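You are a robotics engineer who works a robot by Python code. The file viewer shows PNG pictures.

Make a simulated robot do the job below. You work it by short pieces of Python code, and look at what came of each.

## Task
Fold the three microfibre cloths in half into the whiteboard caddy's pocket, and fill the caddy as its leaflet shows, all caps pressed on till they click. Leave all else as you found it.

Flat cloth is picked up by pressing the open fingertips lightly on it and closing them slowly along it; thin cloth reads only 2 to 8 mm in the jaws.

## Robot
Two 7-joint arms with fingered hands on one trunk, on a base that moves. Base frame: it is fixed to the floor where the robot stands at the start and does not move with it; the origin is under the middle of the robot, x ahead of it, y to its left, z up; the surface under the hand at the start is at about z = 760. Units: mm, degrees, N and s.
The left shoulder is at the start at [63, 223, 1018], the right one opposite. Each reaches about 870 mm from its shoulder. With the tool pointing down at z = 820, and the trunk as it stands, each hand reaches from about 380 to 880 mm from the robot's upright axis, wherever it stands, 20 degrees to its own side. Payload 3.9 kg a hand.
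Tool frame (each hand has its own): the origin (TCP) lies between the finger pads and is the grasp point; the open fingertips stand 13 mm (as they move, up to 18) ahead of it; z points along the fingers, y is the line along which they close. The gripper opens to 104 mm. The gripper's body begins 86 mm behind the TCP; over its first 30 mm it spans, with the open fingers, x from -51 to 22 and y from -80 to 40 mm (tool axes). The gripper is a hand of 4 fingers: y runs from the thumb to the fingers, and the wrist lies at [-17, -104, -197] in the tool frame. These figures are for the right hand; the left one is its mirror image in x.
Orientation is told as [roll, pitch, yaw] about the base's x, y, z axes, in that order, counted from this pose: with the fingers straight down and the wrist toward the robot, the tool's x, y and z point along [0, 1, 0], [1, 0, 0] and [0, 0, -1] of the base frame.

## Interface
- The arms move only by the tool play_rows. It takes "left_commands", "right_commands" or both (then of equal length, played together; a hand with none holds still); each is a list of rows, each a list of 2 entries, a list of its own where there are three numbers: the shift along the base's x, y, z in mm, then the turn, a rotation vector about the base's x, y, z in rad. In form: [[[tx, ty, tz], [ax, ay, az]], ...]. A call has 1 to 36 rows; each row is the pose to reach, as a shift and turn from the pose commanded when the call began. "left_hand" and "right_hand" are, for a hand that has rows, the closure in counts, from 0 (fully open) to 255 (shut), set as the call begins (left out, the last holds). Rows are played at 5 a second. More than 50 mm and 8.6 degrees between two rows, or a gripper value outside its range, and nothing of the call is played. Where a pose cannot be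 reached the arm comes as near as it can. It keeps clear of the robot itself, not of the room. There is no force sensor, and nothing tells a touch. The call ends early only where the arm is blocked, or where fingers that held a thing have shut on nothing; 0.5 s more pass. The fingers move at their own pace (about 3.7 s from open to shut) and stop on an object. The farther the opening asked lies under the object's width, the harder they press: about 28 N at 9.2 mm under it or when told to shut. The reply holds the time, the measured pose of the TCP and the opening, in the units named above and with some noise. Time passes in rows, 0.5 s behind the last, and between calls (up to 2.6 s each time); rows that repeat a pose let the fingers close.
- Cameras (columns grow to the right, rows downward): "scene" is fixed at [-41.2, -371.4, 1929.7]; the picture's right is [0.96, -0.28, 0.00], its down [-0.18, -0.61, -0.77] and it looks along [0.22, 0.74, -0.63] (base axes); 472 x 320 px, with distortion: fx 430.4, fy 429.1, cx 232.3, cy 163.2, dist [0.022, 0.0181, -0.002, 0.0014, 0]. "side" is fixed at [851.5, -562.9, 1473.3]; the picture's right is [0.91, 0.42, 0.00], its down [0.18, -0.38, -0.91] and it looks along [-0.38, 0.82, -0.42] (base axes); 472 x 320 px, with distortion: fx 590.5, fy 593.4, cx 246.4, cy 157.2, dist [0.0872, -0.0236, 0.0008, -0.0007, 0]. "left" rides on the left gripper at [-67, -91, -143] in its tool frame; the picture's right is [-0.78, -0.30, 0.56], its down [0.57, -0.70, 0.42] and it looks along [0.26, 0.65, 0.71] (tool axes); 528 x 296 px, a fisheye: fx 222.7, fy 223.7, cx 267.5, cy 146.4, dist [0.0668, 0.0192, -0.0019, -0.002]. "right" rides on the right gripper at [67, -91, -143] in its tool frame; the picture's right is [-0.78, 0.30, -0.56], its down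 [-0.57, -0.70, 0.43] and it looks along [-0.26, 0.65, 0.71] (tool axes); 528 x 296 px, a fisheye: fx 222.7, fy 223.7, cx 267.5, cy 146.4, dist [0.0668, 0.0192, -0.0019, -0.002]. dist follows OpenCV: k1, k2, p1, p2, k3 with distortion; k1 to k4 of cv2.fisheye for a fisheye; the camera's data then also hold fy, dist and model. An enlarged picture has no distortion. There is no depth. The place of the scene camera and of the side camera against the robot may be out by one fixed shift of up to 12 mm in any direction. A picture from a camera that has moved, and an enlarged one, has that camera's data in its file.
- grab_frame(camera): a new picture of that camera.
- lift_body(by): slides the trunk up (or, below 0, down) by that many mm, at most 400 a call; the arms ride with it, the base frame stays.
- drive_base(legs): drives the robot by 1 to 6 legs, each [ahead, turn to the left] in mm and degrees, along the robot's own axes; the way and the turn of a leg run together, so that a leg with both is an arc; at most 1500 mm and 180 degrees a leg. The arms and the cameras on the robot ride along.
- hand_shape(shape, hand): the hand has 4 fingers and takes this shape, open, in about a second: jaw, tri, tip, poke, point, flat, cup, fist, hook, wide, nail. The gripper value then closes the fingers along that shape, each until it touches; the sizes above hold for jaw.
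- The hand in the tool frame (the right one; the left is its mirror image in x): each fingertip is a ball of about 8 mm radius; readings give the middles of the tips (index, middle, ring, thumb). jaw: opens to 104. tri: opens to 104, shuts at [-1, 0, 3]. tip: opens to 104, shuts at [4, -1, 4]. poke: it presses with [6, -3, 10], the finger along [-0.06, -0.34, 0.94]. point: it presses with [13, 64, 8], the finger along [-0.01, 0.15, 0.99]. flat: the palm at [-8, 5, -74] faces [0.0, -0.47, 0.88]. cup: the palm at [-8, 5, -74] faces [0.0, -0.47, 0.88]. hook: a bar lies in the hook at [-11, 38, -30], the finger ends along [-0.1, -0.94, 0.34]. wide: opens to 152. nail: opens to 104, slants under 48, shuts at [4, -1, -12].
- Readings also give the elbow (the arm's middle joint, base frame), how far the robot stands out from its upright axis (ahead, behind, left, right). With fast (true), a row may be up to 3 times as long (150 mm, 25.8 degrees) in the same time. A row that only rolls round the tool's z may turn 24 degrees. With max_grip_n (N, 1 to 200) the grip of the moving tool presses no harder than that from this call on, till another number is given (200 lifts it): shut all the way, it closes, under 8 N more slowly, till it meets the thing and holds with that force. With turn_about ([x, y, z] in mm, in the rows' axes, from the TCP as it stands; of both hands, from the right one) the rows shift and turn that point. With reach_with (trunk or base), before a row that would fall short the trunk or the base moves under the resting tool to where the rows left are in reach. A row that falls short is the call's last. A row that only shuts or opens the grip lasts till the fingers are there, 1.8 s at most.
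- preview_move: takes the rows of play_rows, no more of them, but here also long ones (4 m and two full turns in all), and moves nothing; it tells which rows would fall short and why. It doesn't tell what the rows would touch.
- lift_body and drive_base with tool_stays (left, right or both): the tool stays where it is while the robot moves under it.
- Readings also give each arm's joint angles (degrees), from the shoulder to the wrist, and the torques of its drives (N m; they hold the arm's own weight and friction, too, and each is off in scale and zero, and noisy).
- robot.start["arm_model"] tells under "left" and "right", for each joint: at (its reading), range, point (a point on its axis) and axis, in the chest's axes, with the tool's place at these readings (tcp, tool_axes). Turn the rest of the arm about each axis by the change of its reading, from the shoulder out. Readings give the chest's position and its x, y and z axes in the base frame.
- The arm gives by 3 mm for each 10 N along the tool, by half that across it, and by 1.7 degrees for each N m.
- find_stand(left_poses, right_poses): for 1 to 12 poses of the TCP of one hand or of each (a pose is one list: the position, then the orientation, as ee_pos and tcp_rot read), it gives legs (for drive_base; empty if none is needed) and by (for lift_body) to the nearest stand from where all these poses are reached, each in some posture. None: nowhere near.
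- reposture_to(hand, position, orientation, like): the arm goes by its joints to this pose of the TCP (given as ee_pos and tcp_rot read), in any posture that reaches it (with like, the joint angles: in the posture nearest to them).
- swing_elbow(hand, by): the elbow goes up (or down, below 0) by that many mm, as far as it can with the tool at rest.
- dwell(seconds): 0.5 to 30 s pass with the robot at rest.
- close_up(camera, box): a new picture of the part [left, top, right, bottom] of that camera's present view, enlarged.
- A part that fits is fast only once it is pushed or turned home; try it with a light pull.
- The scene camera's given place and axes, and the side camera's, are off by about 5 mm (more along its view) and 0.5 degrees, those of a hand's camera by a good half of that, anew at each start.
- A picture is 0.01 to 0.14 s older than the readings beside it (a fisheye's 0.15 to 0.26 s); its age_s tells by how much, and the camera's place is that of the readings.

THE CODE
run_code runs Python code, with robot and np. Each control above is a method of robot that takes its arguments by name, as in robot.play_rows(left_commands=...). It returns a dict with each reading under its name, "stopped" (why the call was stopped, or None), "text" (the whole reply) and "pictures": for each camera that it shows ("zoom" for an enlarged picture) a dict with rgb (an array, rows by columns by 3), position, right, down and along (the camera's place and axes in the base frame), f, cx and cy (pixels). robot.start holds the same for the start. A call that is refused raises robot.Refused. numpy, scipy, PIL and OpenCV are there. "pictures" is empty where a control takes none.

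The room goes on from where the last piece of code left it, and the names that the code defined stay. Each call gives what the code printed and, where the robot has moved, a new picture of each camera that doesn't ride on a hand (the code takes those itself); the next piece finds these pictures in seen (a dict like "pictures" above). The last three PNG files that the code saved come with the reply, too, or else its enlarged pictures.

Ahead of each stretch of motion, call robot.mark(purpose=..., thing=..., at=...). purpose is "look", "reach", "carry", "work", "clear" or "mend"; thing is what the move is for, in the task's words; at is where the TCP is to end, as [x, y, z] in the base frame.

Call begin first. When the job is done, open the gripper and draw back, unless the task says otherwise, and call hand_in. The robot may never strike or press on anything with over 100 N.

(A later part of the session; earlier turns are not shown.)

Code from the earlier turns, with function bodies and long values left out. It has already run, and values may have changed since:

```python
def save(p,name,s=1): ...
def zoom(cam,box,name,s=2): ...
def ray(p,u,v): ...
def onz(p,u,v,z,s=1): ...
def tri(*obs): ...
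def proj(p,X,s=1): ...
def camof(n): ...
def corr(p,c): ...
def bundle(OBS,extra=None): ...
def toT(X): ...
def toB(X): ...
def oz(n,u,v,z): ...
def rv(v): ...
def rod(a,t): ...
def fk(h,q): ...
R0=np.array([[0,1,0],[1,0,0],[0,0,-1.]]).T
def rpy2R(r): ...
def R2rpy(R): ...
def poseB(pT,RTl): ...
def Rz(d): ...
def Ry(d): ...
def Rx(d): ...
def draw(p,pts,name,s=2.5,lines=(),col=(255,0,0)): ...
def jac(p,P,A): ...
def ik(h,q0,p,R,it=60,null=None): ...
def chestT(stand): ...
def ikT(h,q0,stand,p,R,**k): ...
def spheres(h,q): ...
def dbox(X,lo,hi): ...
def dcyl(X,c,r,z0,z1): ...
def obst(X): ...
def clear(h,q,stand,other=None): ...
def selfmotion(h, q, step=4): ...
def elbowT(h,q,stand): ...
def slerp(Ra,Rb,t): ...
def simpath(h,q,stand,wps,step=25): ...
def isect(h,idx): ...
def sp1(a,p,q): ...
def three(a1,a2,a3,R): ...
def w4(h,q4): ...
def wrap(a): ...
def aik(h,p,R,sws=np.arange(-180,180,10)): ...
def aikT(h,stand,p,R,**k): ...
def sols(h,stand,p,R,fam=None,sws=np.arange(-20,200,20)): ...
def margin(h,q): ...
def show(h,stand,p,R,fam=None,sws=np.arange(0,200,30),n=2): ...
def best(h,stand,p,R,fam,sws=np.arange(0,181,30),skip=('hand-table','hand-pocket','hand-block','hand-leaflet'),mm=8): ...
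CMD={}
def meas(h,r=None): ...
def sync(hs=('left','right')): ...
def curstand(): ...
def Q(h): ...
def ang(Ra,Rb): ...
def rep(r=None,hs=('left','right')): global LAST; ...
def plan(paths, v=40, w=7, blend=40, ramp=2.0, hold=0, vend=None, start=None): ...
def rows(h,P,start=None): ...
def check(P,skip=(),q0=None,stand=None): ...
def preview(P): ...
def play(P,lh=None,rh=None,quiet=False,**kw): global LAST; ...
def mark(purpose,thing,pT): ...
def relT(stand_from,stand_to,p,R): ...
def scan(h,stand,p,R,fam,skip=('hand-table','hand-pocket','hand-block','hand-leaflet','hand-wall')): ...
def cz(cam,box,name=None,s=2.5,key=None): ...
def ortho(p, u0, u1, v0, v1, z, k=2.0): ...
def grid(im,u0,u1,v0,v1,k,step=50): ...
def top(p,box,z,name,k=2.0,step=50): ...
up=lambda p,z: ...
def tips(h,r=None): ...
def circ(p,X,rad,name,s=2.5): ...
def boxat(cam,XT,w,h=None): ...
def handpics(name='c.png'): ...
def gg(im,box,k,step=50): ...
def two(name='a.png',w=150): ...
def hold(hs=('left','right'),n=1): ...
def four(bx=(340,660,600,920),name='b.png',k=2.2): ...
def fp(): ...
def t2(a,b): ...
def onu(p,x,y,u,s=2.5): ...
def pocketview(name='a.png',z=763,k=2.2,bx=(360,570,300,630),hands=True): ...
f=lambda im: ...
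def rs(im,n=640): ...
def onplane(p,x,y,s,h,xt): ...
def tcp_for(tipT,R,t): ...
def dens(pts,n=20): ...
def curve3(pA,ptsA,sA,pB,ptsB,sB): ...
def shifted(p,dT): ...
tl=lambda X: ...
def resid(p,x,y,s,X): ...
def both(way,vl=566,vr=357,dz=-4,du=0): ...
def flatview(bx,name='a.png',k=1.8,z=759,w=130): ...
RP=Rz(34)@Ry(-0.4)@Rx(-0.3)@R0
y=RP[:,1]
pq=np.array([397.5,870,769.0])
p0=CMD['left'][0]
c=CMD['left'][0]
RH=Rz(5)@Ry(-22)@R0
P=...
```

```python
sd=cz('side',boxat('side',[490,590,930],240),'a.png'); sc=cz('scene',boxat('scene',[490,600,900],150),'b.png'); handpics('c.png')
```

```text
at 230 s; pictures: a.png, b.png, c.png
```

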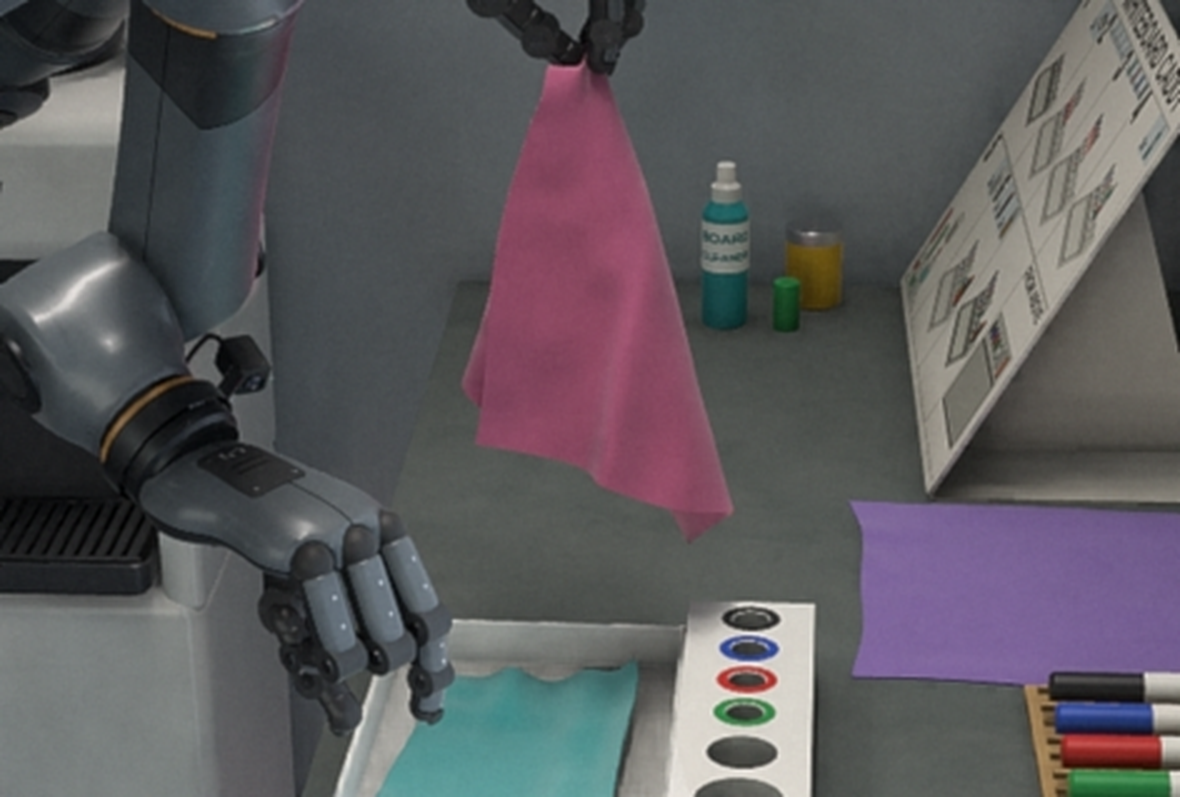

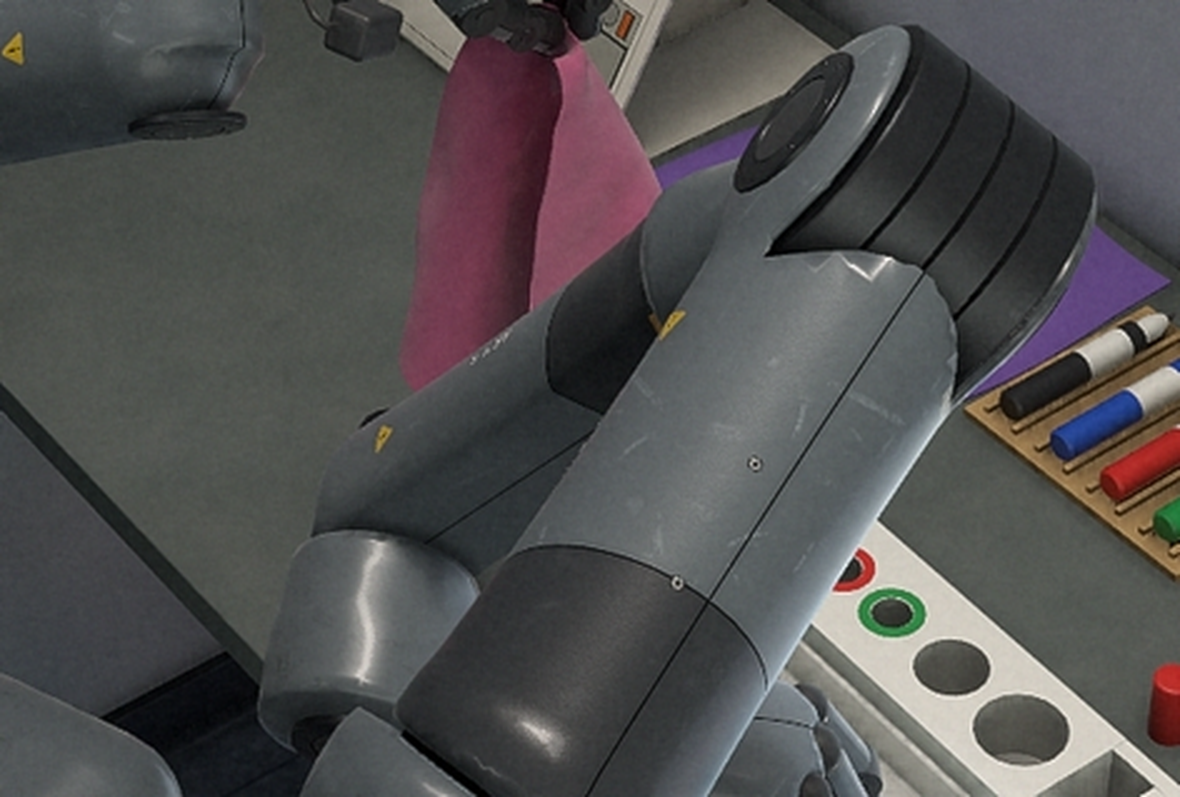

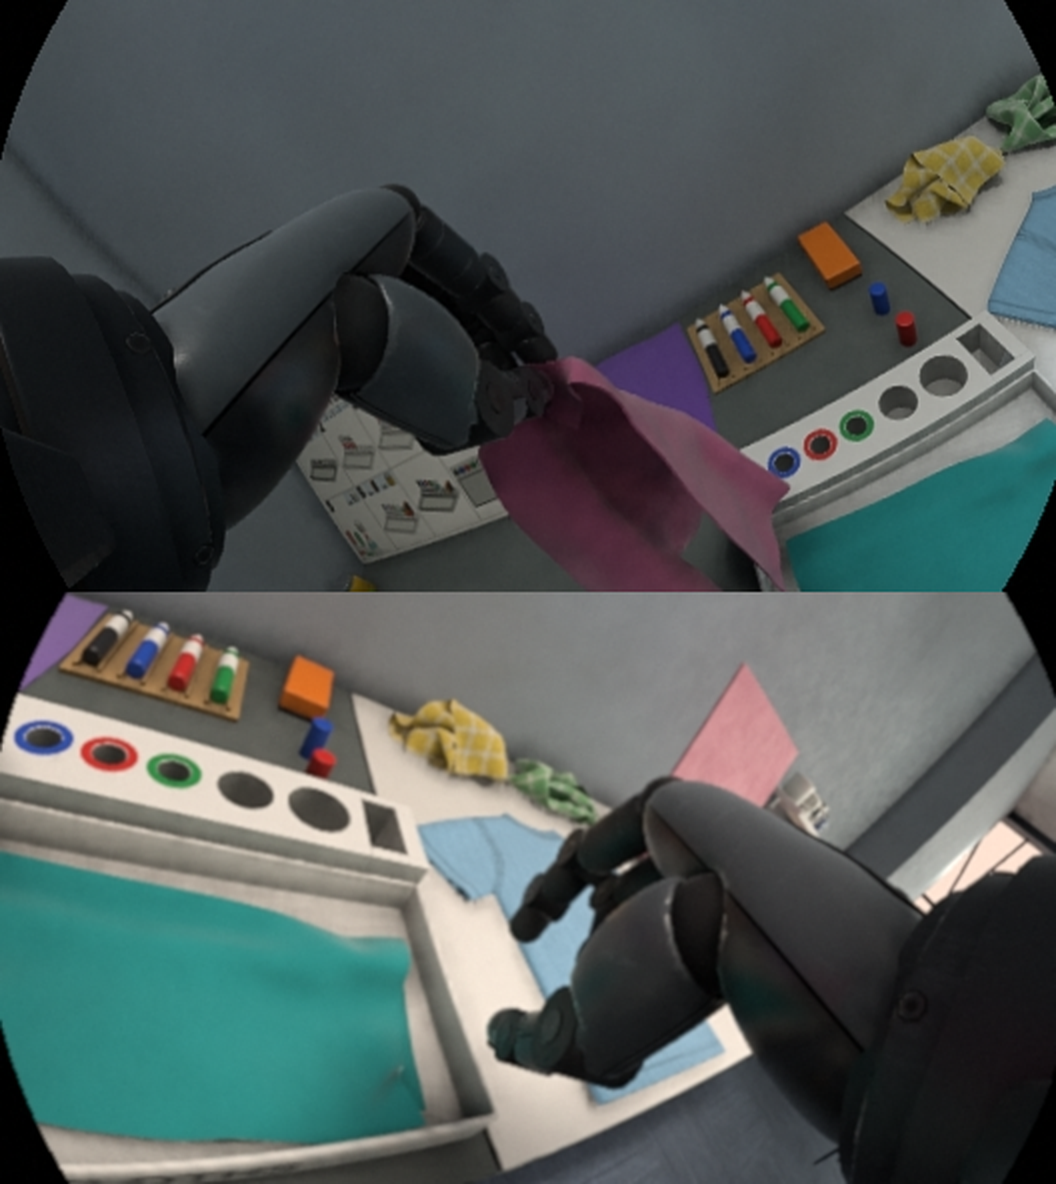

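```python
RH2=Rz(60)@Ry(-22)@R0
RB=Rz(-30)@Ry(-15)@Rx(55)@R0
P=plan({'left':[([485,610,1106],RH2)],'right':[([435,462,915],RB)]},v=25,w=5); q=check(P); ok=preview(P)
P2=plan({'right':[([495,550,915],RB)]},start={'right':P['right'][-1]}); check(P2,q0=q)
```

```text
sim left rows 13 err 0.1 margin 1 q [ 103.   41.  -83.  108.   57. -113.  117.] el [ 175.  753. 1247.] [(41, 'cap-ofore', 12), (83, 'elbow-disp', 0), (84, 'cam-ofore', 2), (87, 'elbow-jug', 0)]
  sim right rows 13 err 0.0 margin 11 q [ 117.   34. -126.  133. -151.   93.   24.] el [ 354.  262. 1288.] [(41, 'fore-ocap', 12), (83, 'wrist-chest', 9), (84, 'fore-ocam', 2), (135, 'hand-pocket', 12)]
  preview: every row is in reach
  sim right rows 5 err 0.0 margin 13 q [ 115.   29. -121.  113. -148.   82.   14.] el [ 354.  286. 1273.] [(-7, 'fore-ocap', 4), (94, 'wrist-chest', 0), (135, 'hand-pocket', 0), (149, 'hand-block', 4)]
at 232 s; pictures: scene, side
```

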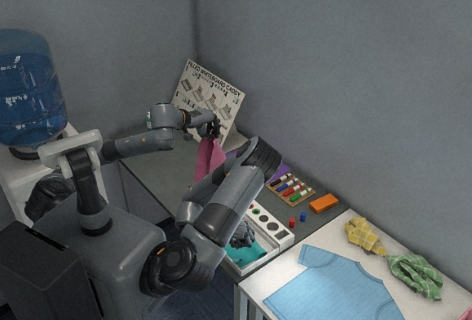

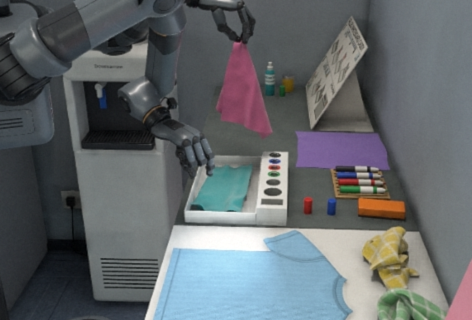

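```python
for yl,al,gl,yr,gr in ((55,10,-28,-30,55),(55,15,-35,-25,55),(50,5,-30,-30,60),(60,5,-35,-25,60)):
    RH2=Rz(yl)@Ry(-al)@Rx(gl)@R0; RB=Rz(yr)@Ry(-15)@Rx(gr)@R0; print(yl,al,gl,yr,gr)
    P=plan({'left':[([495,610,1100],RH2)],'right':[([450,462,910],RB)]},v=25,w=5); q=check(P)
    P2=plan({'right':[([505,550,910],RB)]},start={'right':P['right'][-1]}); check(P2,q0=q)
```

```text
55 10 -28 -30 55
  sim left rows 13 err 0.1 margin 7 q [  58.   30.  -39.  117.   17. -108.   98.] el [ 152.  768. 1026.] [(81, 'elbow-disp', 0), (86, 'elbow-jug', 0), (96, 'cam-ofore', 0), (98, 'cap-ofore', 7)]
  sim right rows 13 err 0.0 margin 11 q [ 117.   36. -127.  131. -153.   91.   23.] el [ 358.  256. 1285.] [(94, 'wrist-chest', 8), (96, 'fore-ocam', 0), (98, 'fore-ocap', 7), (130, 'hand-pocket', 12)]
  sim right rows 4 err 0.0 margin 12 q [ 114.   30. -122.  111. -149.   81.   14.] el [ 357.  284. 1268.] [(52, 'fore-ocap', 3), (112, 'wrist-chest', 0), (130, 'hand-pocket', 0), (140, 'hand-block', 3)]
55 15 -35 -25 55
  sim left rows 14 err 0.1 margin 15 q [  52.   31.  -39.  121.    9. -100.   99.] el [ 132.  774. 1003.] [(80, 'elbow-disp', 0), (86, 'elbow-jug', 0), (97, 'cam-ofore', 0), (102, 'cap-ofore', 4)]
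  sim right rows 14 err 0.0 margin 4 q [ 117.   39. -129.  134. -160.   89.   22.] el [ 360.  239. 1288.] [(93, 'wrist-chest', 8), (97, 'fore-ocam', 0), (102, 'fore-ocap', 4), (130, 'hand-pocket', 13)]
  sim right rows 4 err 0.0 margin 5 q [ 114.   32. -123.  114. -154.   78.   14.] el [ 360.  271. 1271.] [(53, 'fore-ocap', 3), (113, 'wrist-chest', 0), (130, 'hand-pocket', 0), (137, 'hand-block', 3)]
50 5 -30 -30 60
  sim left rows 14 err 0.0 margin 11 q [  56.   31.  -34.  118.   25. -104.   95.] el [ 143.  775. 1022.] [(81, 'elbow-disp', 0), (86, 'elbow-jug', 0), (98, 'cam-ofore', 0), (114, 'cap-ofore', 4)]
  sim right rows 14 err 0.0 margin 6 q [ 115.   34. -129.  132. -158.   95.   28.] el [ 361.  261. 1275.] [(88, 'wrist-chest', 9), (98, 'fore-ocam', 0), (114, 'fore-ocap', 4), (122, 'hand-pocket', 13)]
  sim right rows 4 err 0.0 margin 6 q [ 113.   29. -123.  112. -154.   84.   20.] el [ 359.  287. 1260.] [(88, 'fore-ocap', 3), (108, 'wrist-chest', 0), (121, 'hand-pocket', 1), (134, 'hand-block', 3)]
60 5 -35 -25 60
  sim left rows 15 err 0.1 margin 8 q [  55.   28.  -36.  118.   16. -107.  104.] el [ 147.  762. 1010.] [(81, 'elbow-disp', 0), (86, 'elbow-jug', 0), (97, 'cam-ofore', 0), (108, 'cap-ofore', 3)]
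  sim right rows 15 err 0.0 margin 1 q [ 117.   34. -133.  133. -163.   92.   31.] el [ 356.  262. 1285.] [(88, 'wrist-chest', 9), (97, 'fore-ocam', 0), (108, 'fore-ocap', 3), (122, 'hand-pocket', 14)]
  sim right rows 4 err 0.0 margin 2 q [ 115.   29. -127.  114. -158.   79.   23.] el [ 355.  286. 1271.] [(71, 'fore-ocap', 3), (110, 'wrist-chest', 0), (121, 'hand-pocket', 1), (130, 'hand-block', 3)]
at 232 s; pictures: none, as the robot has not moved
```

```python
RH2=Rz(53)@Ry(-5)@Rx(-30)@R0; RB=Rz(-30)@Ry(-15)@Rx(55)@R0
P=plan({'left':[([500,610,1098],RH2)],'right':[([450,455,908],RB)]},v=25,w=5); q=check(P)
if preview(P):
    mark('reach','pink cloth: its next corner',[505,550,915])
    r=robot.hand_shape(shape='jaw',hand='right'); LAST=r
    play(P,rh=160); fp()
```

```text
sim left rows 13 err 0.0 margin 10 q [  56.   30.  -35.  116.   22. -105.   97.] el [ 149.  769. 1023.] [(81, 'elbow-disp', 0), (86, 'elbow-jug', 0), (97, 'cam-ofore', 0), (109, 'cap-ofore', 3)]
  sim right rows 13 err 0.0 margin 10 q [ 116.   36. -128.  132. -154.   92.   24.] el [ 359.  253. 1284.] [(92, 'wrist-chest', 8), (97, 'fore-ocam', 0), (109, 'fore-ocap', 3), (128, 'hand-pocket', 12)]
  preview: every row is in reach
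t 236.5 stopped: None stand [ -56.5  361.    21.1 1132.5]
  NOTE ["left joints allow a turn about the tool's z of: [270.0, -60.0]", "right joints allow a turn about the tool's z of: [310.0, -30.0]"]
  left [ 500.3  609.8 1098.3] rpy [-30.   -5.3  53. ] err [ 0.3 -0.2  0.3] 0.3 w 6.8 q [  56.   30.  -36.  116.   22. -105.   97.] el [ 148.  769. 1023.] [(121, 'elbow-disp'), (126, 'cap-ofore')]
  right [449.5 453.8 908.3] rpy [ 54.8 -14.9 -29.7] err [-0.5 -1.2  0.3] 0.3 w 38.9 q [ 116.   37. -128.  132. -155.   92.   24.] el [ 359.  249. 1284.] [(96, 'wrist-chest'), (126, 'fore-ocap')]
left [[-6.3, 7.9, 4.6], [10.5, 12.5, 1.6], [29.5, 7.3, 1.5], [1.2, -5.1, 1.7]]
right [[9.0, 26.9, 3.7], [-10.3, 27.1, 4.1], [-31.5, 27.3, 1.3], [-0.5, -27.7, 2.9]]
at 236 s; pictures: scene, side
```

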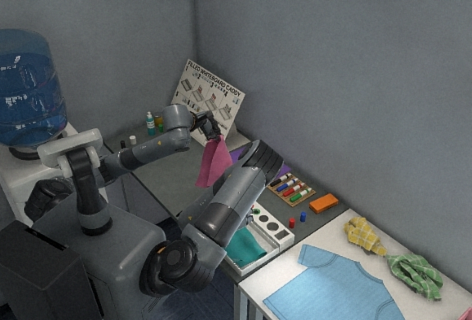

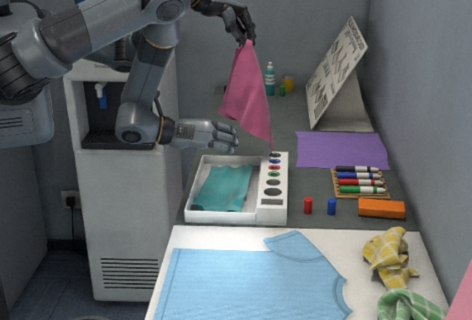

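```python
sd=cz('side',boxat('side',[490,590,930],200),'a.png'); sc=cz('scene',boxat('scene',[490,600,900],150),'b.png'); handpics('c.png')
```

```text
at 238 s; pictures: a.png, b.png, c.png
```

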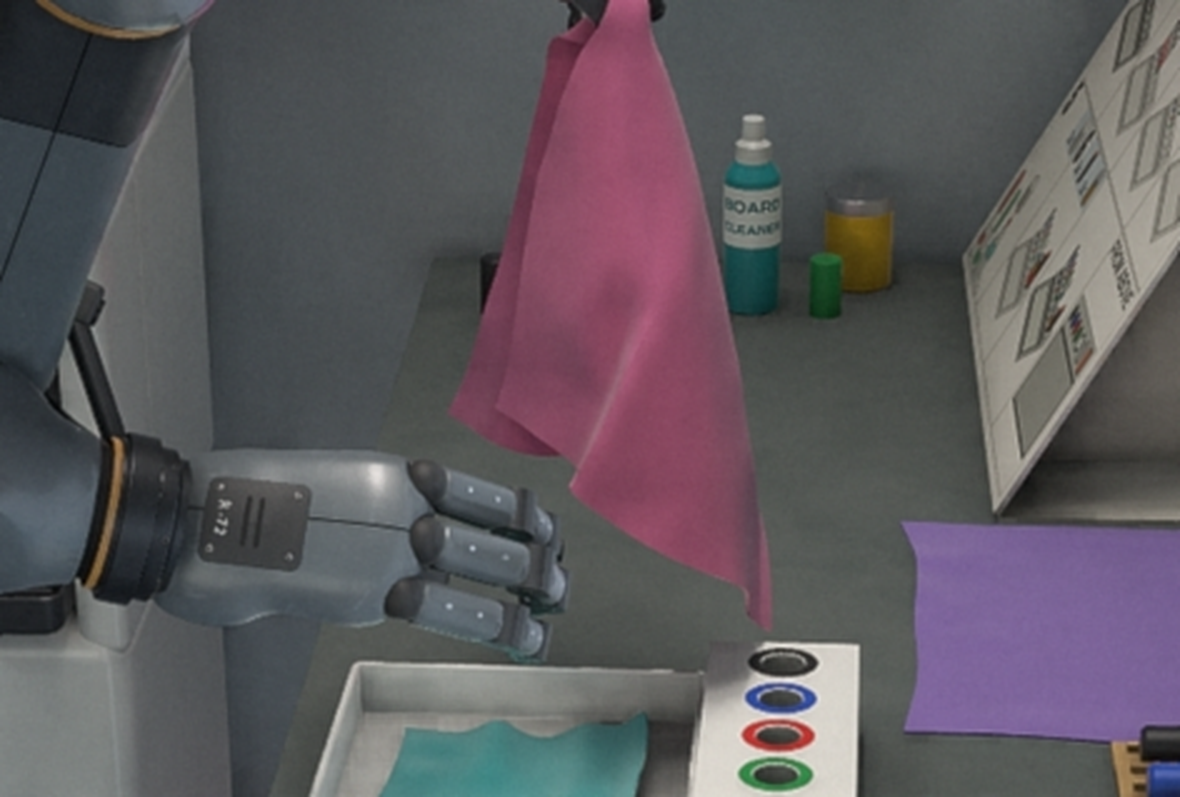

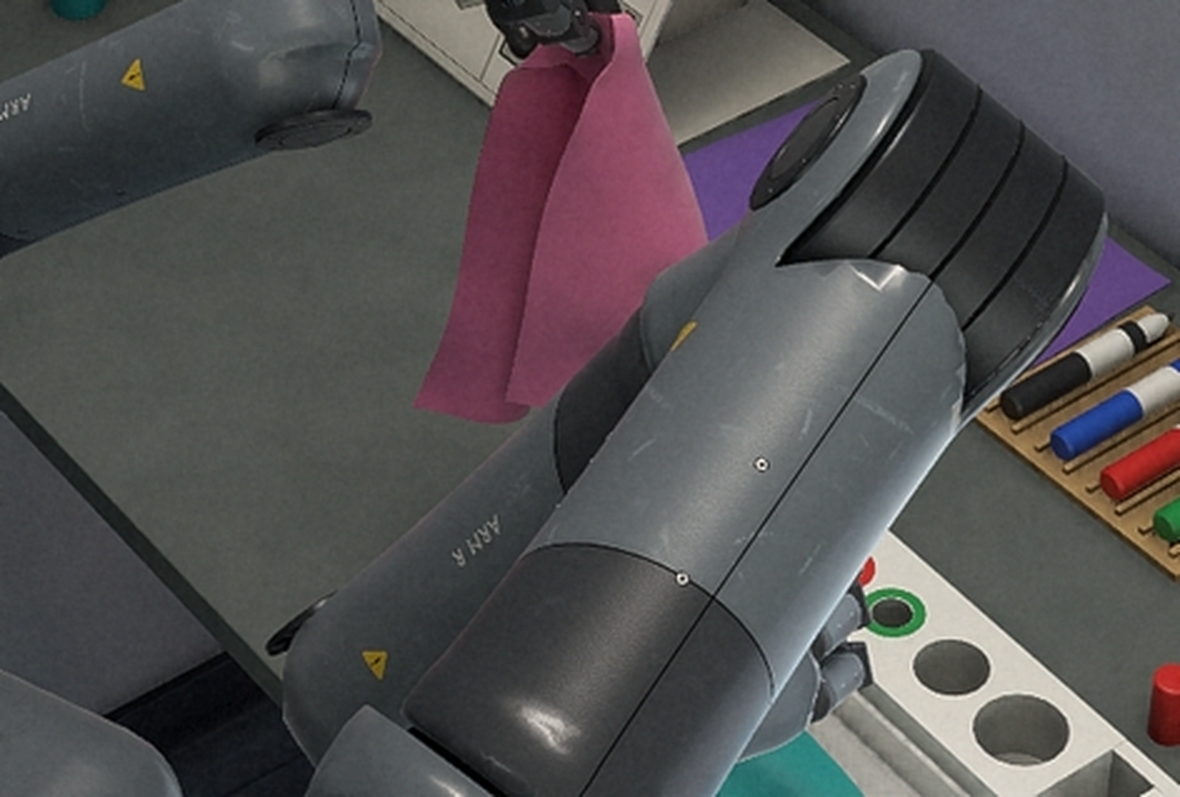

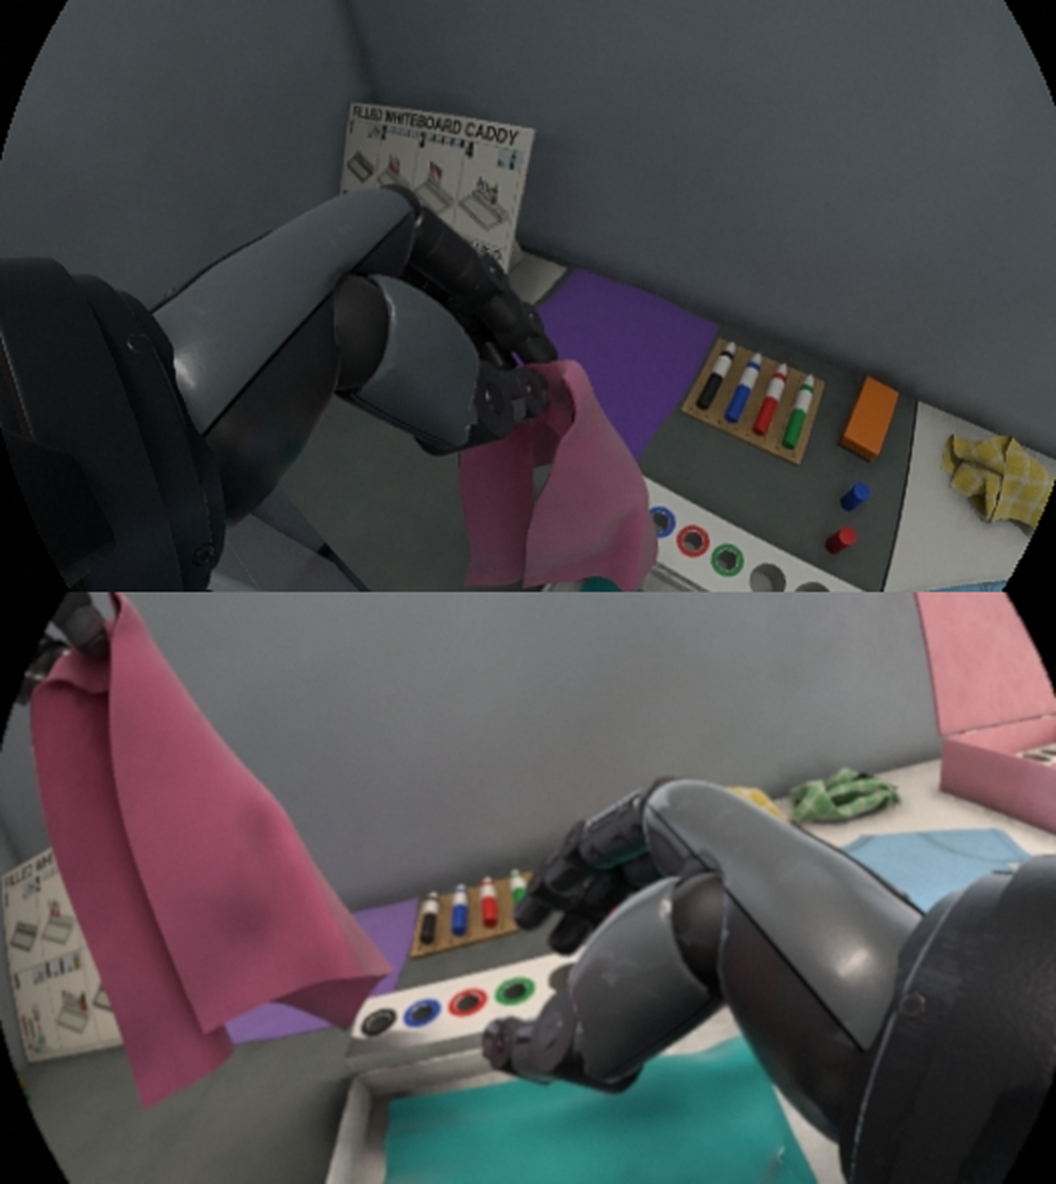

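```python
print('B',t2((498,408),(506,400)),'D',t2((450,411),(415,407)))
rc=cz('right',[10,110,210,280],'a.png',s=2); lc=cz('left',[220,190,340,296],'b.png',s=1.6)
print('E1 B',curve3(sd,[(505,370),(513,300),(530,200),(555,100)],2.5,sc,[(506,400),(520,370),(525,300),(540,225),(565,140),(590,90),(610,50)],2.5))
print('E3 B',curve3(sd,[(520,425),(545,442)],2.5,sc,[(506,400),(530,406),(556,403)],2.5))
```

```text
B (array([448. , 607.2, 918.1]), [0.2, 0.2]) D (array([422.7, 644. , 902. ]), [0.3, 0.3])
E1 B [[ 452.   600.7  938.4    0.2]
 [ 455.9  601.3  970.7    0.2]
 [ 464.2  598.5 1016.9    0.2]
 [ 476.2  593.  1063.     0.2]]
E3 B [[458.1 602.1 912.2   0.1]
 [468.6 610.1 901.3   0. ]]
at 238 s; pictures: a.png, b.png
```

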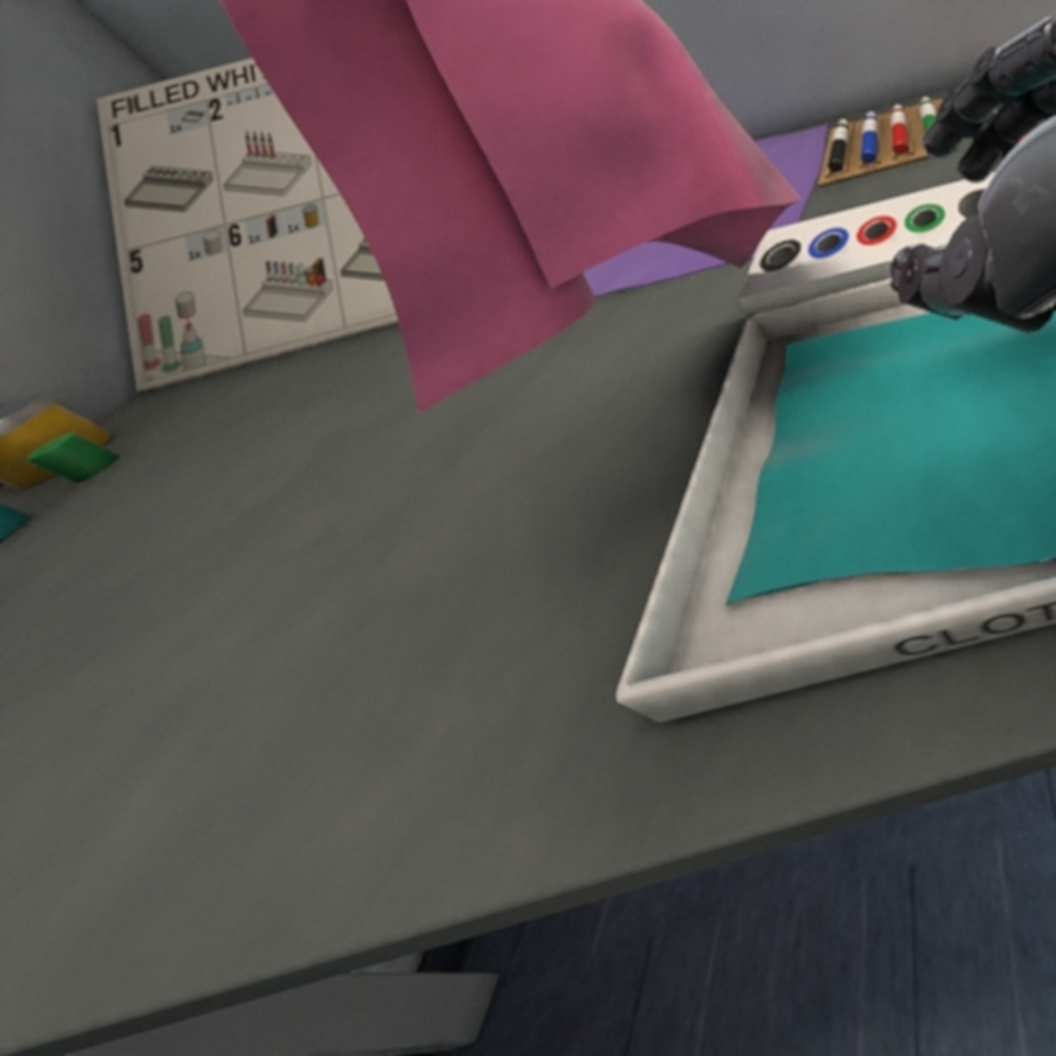

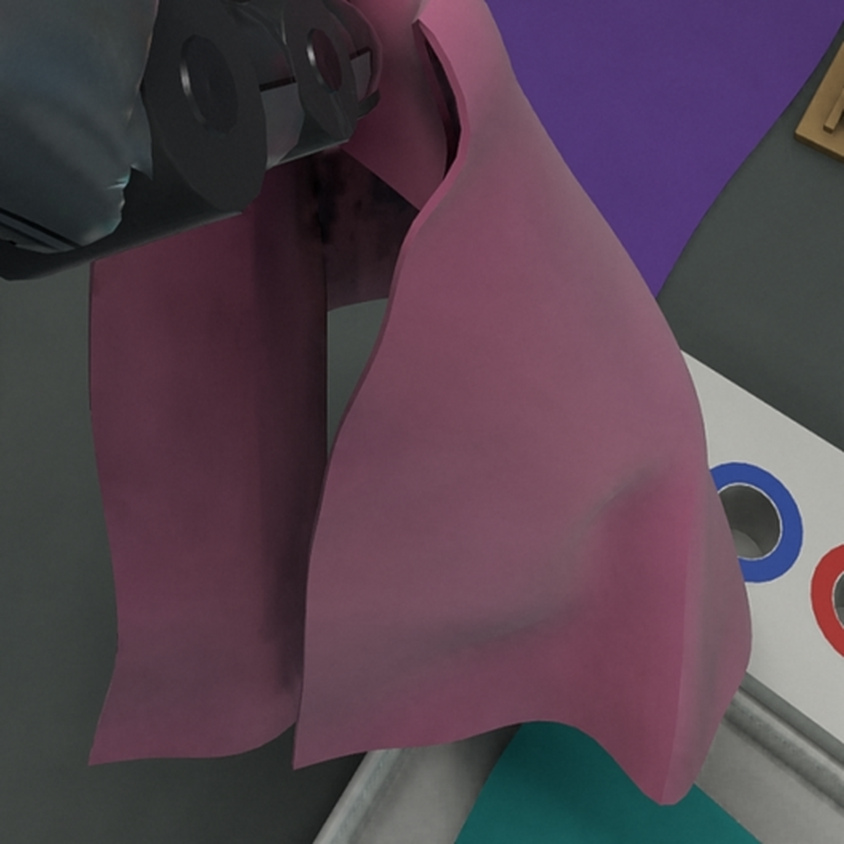

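```python
def sim(P,q0=None,stand=None,skip=()):
    s=stand or curstand(); q=dict(q0 or {h:Q(h) for h in('left','right')}); mg=999; er=0; w=(999,'')
    for i in range(len(next(iter(P.values())))):
        for h in P:
            q[h],e=ikT(h,q[h],s,*P[h][i],it=20); er=max(er,e); mg=min(mg,margin(h,q[h]))
        for h in P:
            c=[x for x in clear(h,q[h],s,q['left' if h=='right' else 'right']) if x[1] not in skip][0]
            if c[0]<w[0]: w=c
    return q,er,mg,w
res=[]
for (u,v,z) in ((520,620,1075),(530,680,1060)):
  for yl in (35,50,65):
    for al in (22,35):
      for gr,ar in ((45,10),(60,10),(60,-5)):
        RH2=Rz(yl)@Ry(-al)@R0; RB=Rz(yl-95)@Ry(-ar)@Rx(gr)@R0
        B=np.array([u,v,z])+Rz(yl-5)@np.array([-45,-42,-185.])
        P=plan({'left':[([u,v,z],RH2)],'right':[(B-RB[:,2]*70,RB)]},v=45,w=8); q,er,mg,w=sim(P)
        P2=plan({'right':[(B,RB)]},start={'right':P['right'][-1]}); q,er2,mg2,w2=sim(P2,q0=q)
        print((u,v,z),yl,al,gr,ar,'err %.0f %.0f mg %.0f %.0f'%(er,er2,mg,mg2),w,w2)
```

```text
(520, 620, 1075) 35 22 45 10 err 0 0 mg 10 13 (-40, 'cap-ofore') (-45, 'fore-ocap')
(520, 620, 1075) 35 22 60 10 err 0 0 mg 5 6 (-13, 'cap-ofore') (-14, 'fore-ocap')
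(520, 620, 1075) 35 22 60 -5 err 0 0 mg 10 15 (-6, 'cap-ofore') (-7, 'fore-ocap')
(520, 620, 1075) 35 35 45 10 err 0 0 mg 10 13 (-74, 'fore-ofore') (-69, 'fore-ofore')
(520, 620, 1075) 35 35 60 10 err 0 0 mg 5 6 (-40, 'cap-ofore') (-49, 'fore-ocap')
(520, 620, 1075) 35 35 60 -5 err 0 0 mg 10 15 (-42, 'cap-ofore') (-53, 'fore-ocap')
(520, 620, 1075) 50 22 45 10 err 0 0 mg 0 27 (-27, 'cap-ofore') (-43, 'fore-ocap')
(520, 620, 1075) 50 22 60 10 err 0 0 mg 0 20 (2, 'cap-ofore') (-12, 'fore-ocap')
(520, 620, 1075) 50 22 60 -5 err 0 0 mg 0 23 (7, 'cap-ofore') (-8, 'fore-ocap')
(520, 620, 1075) 50 35 45 10 err 0 0 mg 1 27 (-52, 'fore-ocap') (-61, 'fore-ocap')
(520, 620, 1075) 50 35 60 10 err 0 0 mg 1 20 (-20, 'cap-ofore') (-51, 'fore-ocap')
(520, 620, 1075) 50 35 60 -5 err 0 0 mg 1 23 (-18, 'cap-ofore') (-53, 'fore-ocap')
(520, 620, 1075) 65 22 45 10 err 0 0 mg 0 26 (-11, 'cap-ofore') (-28, 'fore-ocap')
(520, 620, 1075) 65 22 60 10 err 0 0 mg 0 8 (29, 'cap-ofore') (0, 'fore-ocap')
(520, 620, 1075) 65 22 60 -5 err 0 0 mg 0 12 (29, 'cap-ofore') (3, 'fore-ocap')
(520, 620, 1075) 65 35 45 10 err 0 0 mg 1 26 (-32, 'cap-ofore') (-64, 'fore-ocap')
(520, 620, 1075) 65 35 60 10 err 0 0 mg 1 8 (-4, 'cap-ofore') (-32, 'fore-ocap')
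(520, 620, 1075) 65 35 60 -5 err 0 0 mg 1 12 (-11, 'cap-ofore') (-39, 'fore-ocap')
(530, 680, 1060) 35 22 45 10 err 0 0 mg 11 14 (-34, 'fore-ofore') (-33, 'fore-ofore')
(530, 680, 1060) 35 22 60 10 err 0 0 mg 8 9 (6, 'cap-ofore') (4, 'fore-ocap')
(530, 680, 1060) 35 22 60 -5 err 0 0 mg 11 17 (4, 'cap-ofore') (3, 'fore-ocap')
(530, 680, 1060) 35 35 45 10 err 0 0 mg 11 14 (-75, 'fore-ofore') (-69, 'fore-ofore')
(530, 680, 1060) 35 35 60 10 err 0 0 mg 8 9 (-23, 'cap-ofore') (-34, 'fore-ocap')
(530, 680, 1060) 35 35 60 -5 err 0 0 mg 11 17 (-31, 'cap-ofore') (-42, 'fore-ocap')
(530, 680, 1060) 50 22 45 10 err 0 0 mg 7 28 (-27, 'fore-ocap') (-25, 'fore-ofore')
(530, 680, 1060) 50 22 60 10 err 0 0 mg 7 20 (18, 'cap-ofore') (6, 'fore-ocap')
(530, 680, 1060) 50 22 60 -5 err 0 0 mg 7 24 (15, 'cap-ofore') (4, 'fore-ocap')
(530, 680, 1060) 50 35 45 10 err 0 0 mg 9 28 (-59, 'fore-ocap') (-61, 'fore-ofore')
(530, 680, 1060) 50 35 60 10 err 0 0 mg 9 20 (-10, 'cap-ofore') (-32, 'fore-ocap')
(530, 680, 1060) 50 35 60 -5 err 0 0 mg 9 24 (-15, 'cap-ofore') (-43, 'fore-ocap')
(530, 680, 1060) 65 22 45 10 err 0 0 mg 1 28 (-2, 'fore-ofore') (-15, 'fore-ocap')
(530, 680, 1060) 65 22 60 10 err 0 0 mg 1 10 (36, 'cap-ofore') (13, 'fore-ocap')
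(530, 680, 1060) 65 22 60 -5 err 0 0 mg 1 15 (29, 'cap-ofore') (8, 'fore-ocap')
(530, 680, 1060) 65 35 45 10 err 0 0 mg 0 28 (-30, 'fore-ofore') (-54, 'fore-ocap')
(530, 680, 1060) 65 35 60 10 err 0 0 mg 0 10 (5, 'cap-ofore') (-18, 'fore-ocap')
(530, 680, 1060) 65 35 60 -5 err 0 0 mg 0 15 (-10, 'cap-ofore') (-34, 'fore-ocap')
at 238 s; pictures: none, as the robot has not moved
```

```python
st=curstand()
for q in selfmotion('right',Q('right'),12): print(q.round(0),elbowT('right',q,st).round(0),round(margin('right',q)),clear('right',q,st)[:1])
for yr,gr,ar in ((-35,60,10),(-45,60,0),(-35,75,0)):
    RB=Rz(yr)@Ry(-ar)@Rx(gr)@R0; print(yr,gr,ar)
    show('right',st,[525,560,890],RB,None,np.arange(20,181,30),1)
```

```text
[ 105.   48. -119.  135. -163.   95.   11.] [ 382.  189. 1245.] 1 [(96, 'wrist-chest')]
[ 111.   43. -124.  133. -159.   93.   17.] [ 373.  218. 1266.] 5 [(96, 'wrist-chest')]
[ 116.   37. -128.  132. -155.   92.   24.] [ 360.  249. 1285.] 9 [(96, 'wrist-chest')]
[ 121.   31. -132.  131. -151.   89.   30.] [ 343.  281. 1300.] 13 [(96, 'wrist-chest')]
[ 125.   24. -135.  130. -147.   86.   36.] [ 321.  313. 1312.] 12 [(96, 'wrist-chest')]
[ 130.   17. -138.  129. -143.   83.   43.] [ 295.  344. 1319.] 9 [(96, 'wrist-chest')]
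[ 134.   10. -140.  129. -139.   79.   49.] [ 266.  373. 1322.] 7 [(96, 'wrist-chest')]
[ 138.    2. -142.  128. -135.   74.   55.] [ 233.  400. 1320.] 5 [(96, 'wrist-chest')]
[ 142.   -5. -143.  127. -132.   70.   61.] [ 199.  423. 1312.] 4 [(84, 'elbow-chest')]
[ 146.  -13. -144.  126. -129.   65.   66.] [ 163.  443. 1300.] 3 [(55, 'elbow-chest')]
[ 151.  -21. -144.  126. -127.   59.   72.] [ 127.  458. 1284.] 2 [(23, 'elbow-chest')]
-35 60 10
right (np.float64(-56.46306342149929), np.float64(361.04105371696966), np.float64(21.127831564926254), np.float64(1132.5)) [525 560 890]
    20 [ 12.   8. -42. 100. -50. -64. 129.] m31 [173. 190. 854.] [(51, 'elbow-chest')]
    20 [ 15.  15. -31. 115. 147.  68. -67.] m17 [204. 165. 864.] [(83, 'elbow-chest')]
    50 [ 28.  27. -59. 103. -35. -77. 146.] m25 [271. 144. 905.] [(85, 'fore-pocket')]
    50 [ 34.  33. -48. 114. 160.  81. -46.] m4 [307. 132. 939.] [(103, 'hand-pocket')]
    80 [ 50.  40. -82. 107. -18. -86. 167.] m4 [353. 139. 999.] [(92, 'cap-pocket')]
    80 [ 41.  37. -54. 114. 164.  84. -40.] m0 [331. 132. 968.] [(103, 'hand-pocket')]
    110 [  79.   42. -111.  111.    1.  -89. -169.] m2 [ 395.  182. 1119.] [(97, 'cap-pocket')]
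    110 [  92.   38. -104.  107. -164.   87.    3.] m0 [ 394.  224. 1177.] [(103, 'hand-pocket')]
    140 [ 104.   32. -134.  113.   17.  -84. -147.] m13 [ 381.  259. 1218.] [(103, 'hand-pocket')]
    140 [ 110.   26. -122.  104. -149.   80.   21.] m14 [ 361.  298. 1245.] [(103, 'hand-pocket')]
    170 [ 115.   22. -144.  114.   25.  -78. -135.] m3 [ 349.  312. 1260.] [(103, 'hand-pocket')]
    170 [ 126.    7. -139.  101. -134.   67.   39.] m8 [ 286.  384. 1282.] [(103, 'hand-pocket')]
-45 60 0
right (np.float64(-56.46306342149929), np.float64(361.04105371696966), np.float64(21.127831564926254), np.float64(1132.5)) [525 560 890]
    20 [ 16.   5. -43.  99. -45. -77. 137.] m28 [187. 214. 860.] [(39, 'elbow-chest')]
    20 [ 19.  11. -32. 113. 147.  81. -58.] m17 [217. 191. 870.] [(72, 'elbow-chest')]
    50 [ 32.  24. -60. 102. -27. -89. 155.] m17 [282. 171. 910.] [(91, 'fore-pocket')]
    50 [ 32.  25. -43. 111. 159.  90. -43.] m4 [292. 164. 919.] [(103, 'elbow-table')]
    80 [ 48.  34. -76. 106. -12. -94. 170.] m1 [344. 161. 978.] [(103, 'hand-pocket')]
    80 [  77.   39.  -85.  105. -164.   93.   -2.] m0 [ 395.  200. 1115.] [(103, 'hand-pocket')]
    110 [  81.   39. -107.  111.   14.  -92. -161.] m10 [ 396.  200. 1123.] [(103, 'hand-pocket')]
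    110 [  90.   37.  -98.  103. -154.   89.    8.] m9 [ 394.  231. 1169.] [(103, 'hand-pocket')]
    140 [ 107.   30. -131.  113.   31.  -82. -140.] m16 [ 374.  274. 1231.] [(103, 'hand-pocket')]
    140 [ 112.   24. -121.  100. -136.   77.   26.] m26 [ 355.  307. 1252.] [(103, 'hand-pocket')]
    170 [ 125.   13. -146.  114.   44.  -67. -122.] m1 [ 306.  356. 1290.] [(103, 'hand-pocket')]
    170 [ 128.    7. -138.   97. -120.   61.   40.] m9 [ 279.  385. 1291.] [(103, 'hand-pocket')]
-35 75 0
right (np.float64(-56.46306342149929), np.float64(361.04105371696966), np.float64(21.127831564926254), np.float64(1132.5)) [525 560 890]
    20 [  7.  10. -40.  99. -55. -51. 150.] m21 [158. 172. 850.] [(62, 'elbow-chest')]
    20 [ 11.  17. -31. 115. 145.  57. -47.] m18 [192. 144. 862.] [(79, 'hand-pocket')]
    50 [ 24.  29. -58. 102. -42. -66. 168.] m4 [259. 125. 899.] [(63, 'cap-pocket')]
    50 [ 30.  35. -49. 115. 154.  72. -26.] m10 [294. 113. 932.] [(79, 'hand-pocket')]
    80 [  48.   43.  -84.  105.  -27.  -79. -172.] m0 [348. 123. 995.] [(61, 'cap-pocket')]
    80 [ 42.  42. -61. 114. 160.  77. -15.] m4 [338. 116. 982.] [(79, 'hand-pocket')]
    110 [  75.   43. -111.  108.  -12.  -85. -151.] m21 [ 392.  168. 1099.] [(66, 'cap-pocket')]
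    110 [ 48.  43. -66. 114. 163.  79. -10.] m1 [ 354.  122. 1006.] [(79, 'hand-pocket')]
    140 [  99.   32. -136.  111.    5.  -85. -128.] m10 [ 387.  251. 1196.] [(79, 'cap-pocket')]
    140 [ 107.   26. -125.  106. -160.   82.   42.] m3 [ 367.  297. 1227.] [(79, 'hand-pocket')]
    170 [ 110.   23. -146.  112.   14.  -82. -116.] m1 [ 363.  302. 1234.] [(79, 'hand-pocket')]
    170 [ 121.    6. -140.  102. -145.   74.   62.] m6 [ 297.  385. 1259.] [(79, 'hand-pocket')]
at 238 s; pictures: none, as the robot has not moved
```

```python
import inspect
rep()
sc=cz('scene',[0,0,472,320],'a.png',2.5)
sd=cz('side',[0,0,472,320],'b.png',2.5)
l,rr=handpics('c.png')
```

```text
t 236.5 stopped: None stand [ -56.5  361.    21.1 1132.5]
  NOTE ["left joints allow a turn about the tool's z of: [270.0, -60.0]", "right joints allow a turn about the tool's z of: [310.0, -30.0]"]
  left [ 500.3  609.8 1098.3] rpy [-30.   -5.3  53. ] err [ 0.3 -0.2  0.3] 0.3 w 6.8 q [  56.   30.  -36.  116.   22. -105.   97.] el [ 148.  769. 1023.] [(121, 'elbow-disp'), (126, 'cap-ofore')]
  right [449.5 453.8 908.3] rpy [ 54.8 -14.9 -29.7] err [-0.5 -1.2  0.3] 0.3 w 38.9 q [ 116.   37. -128.  132. -155.   92.   24.] el [ 359.  249. 1284.] [(96, 'wrist-chest'), (126, 'fore-ocap')]
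at 238 s; pictures: a.png, b.png, c.png
```

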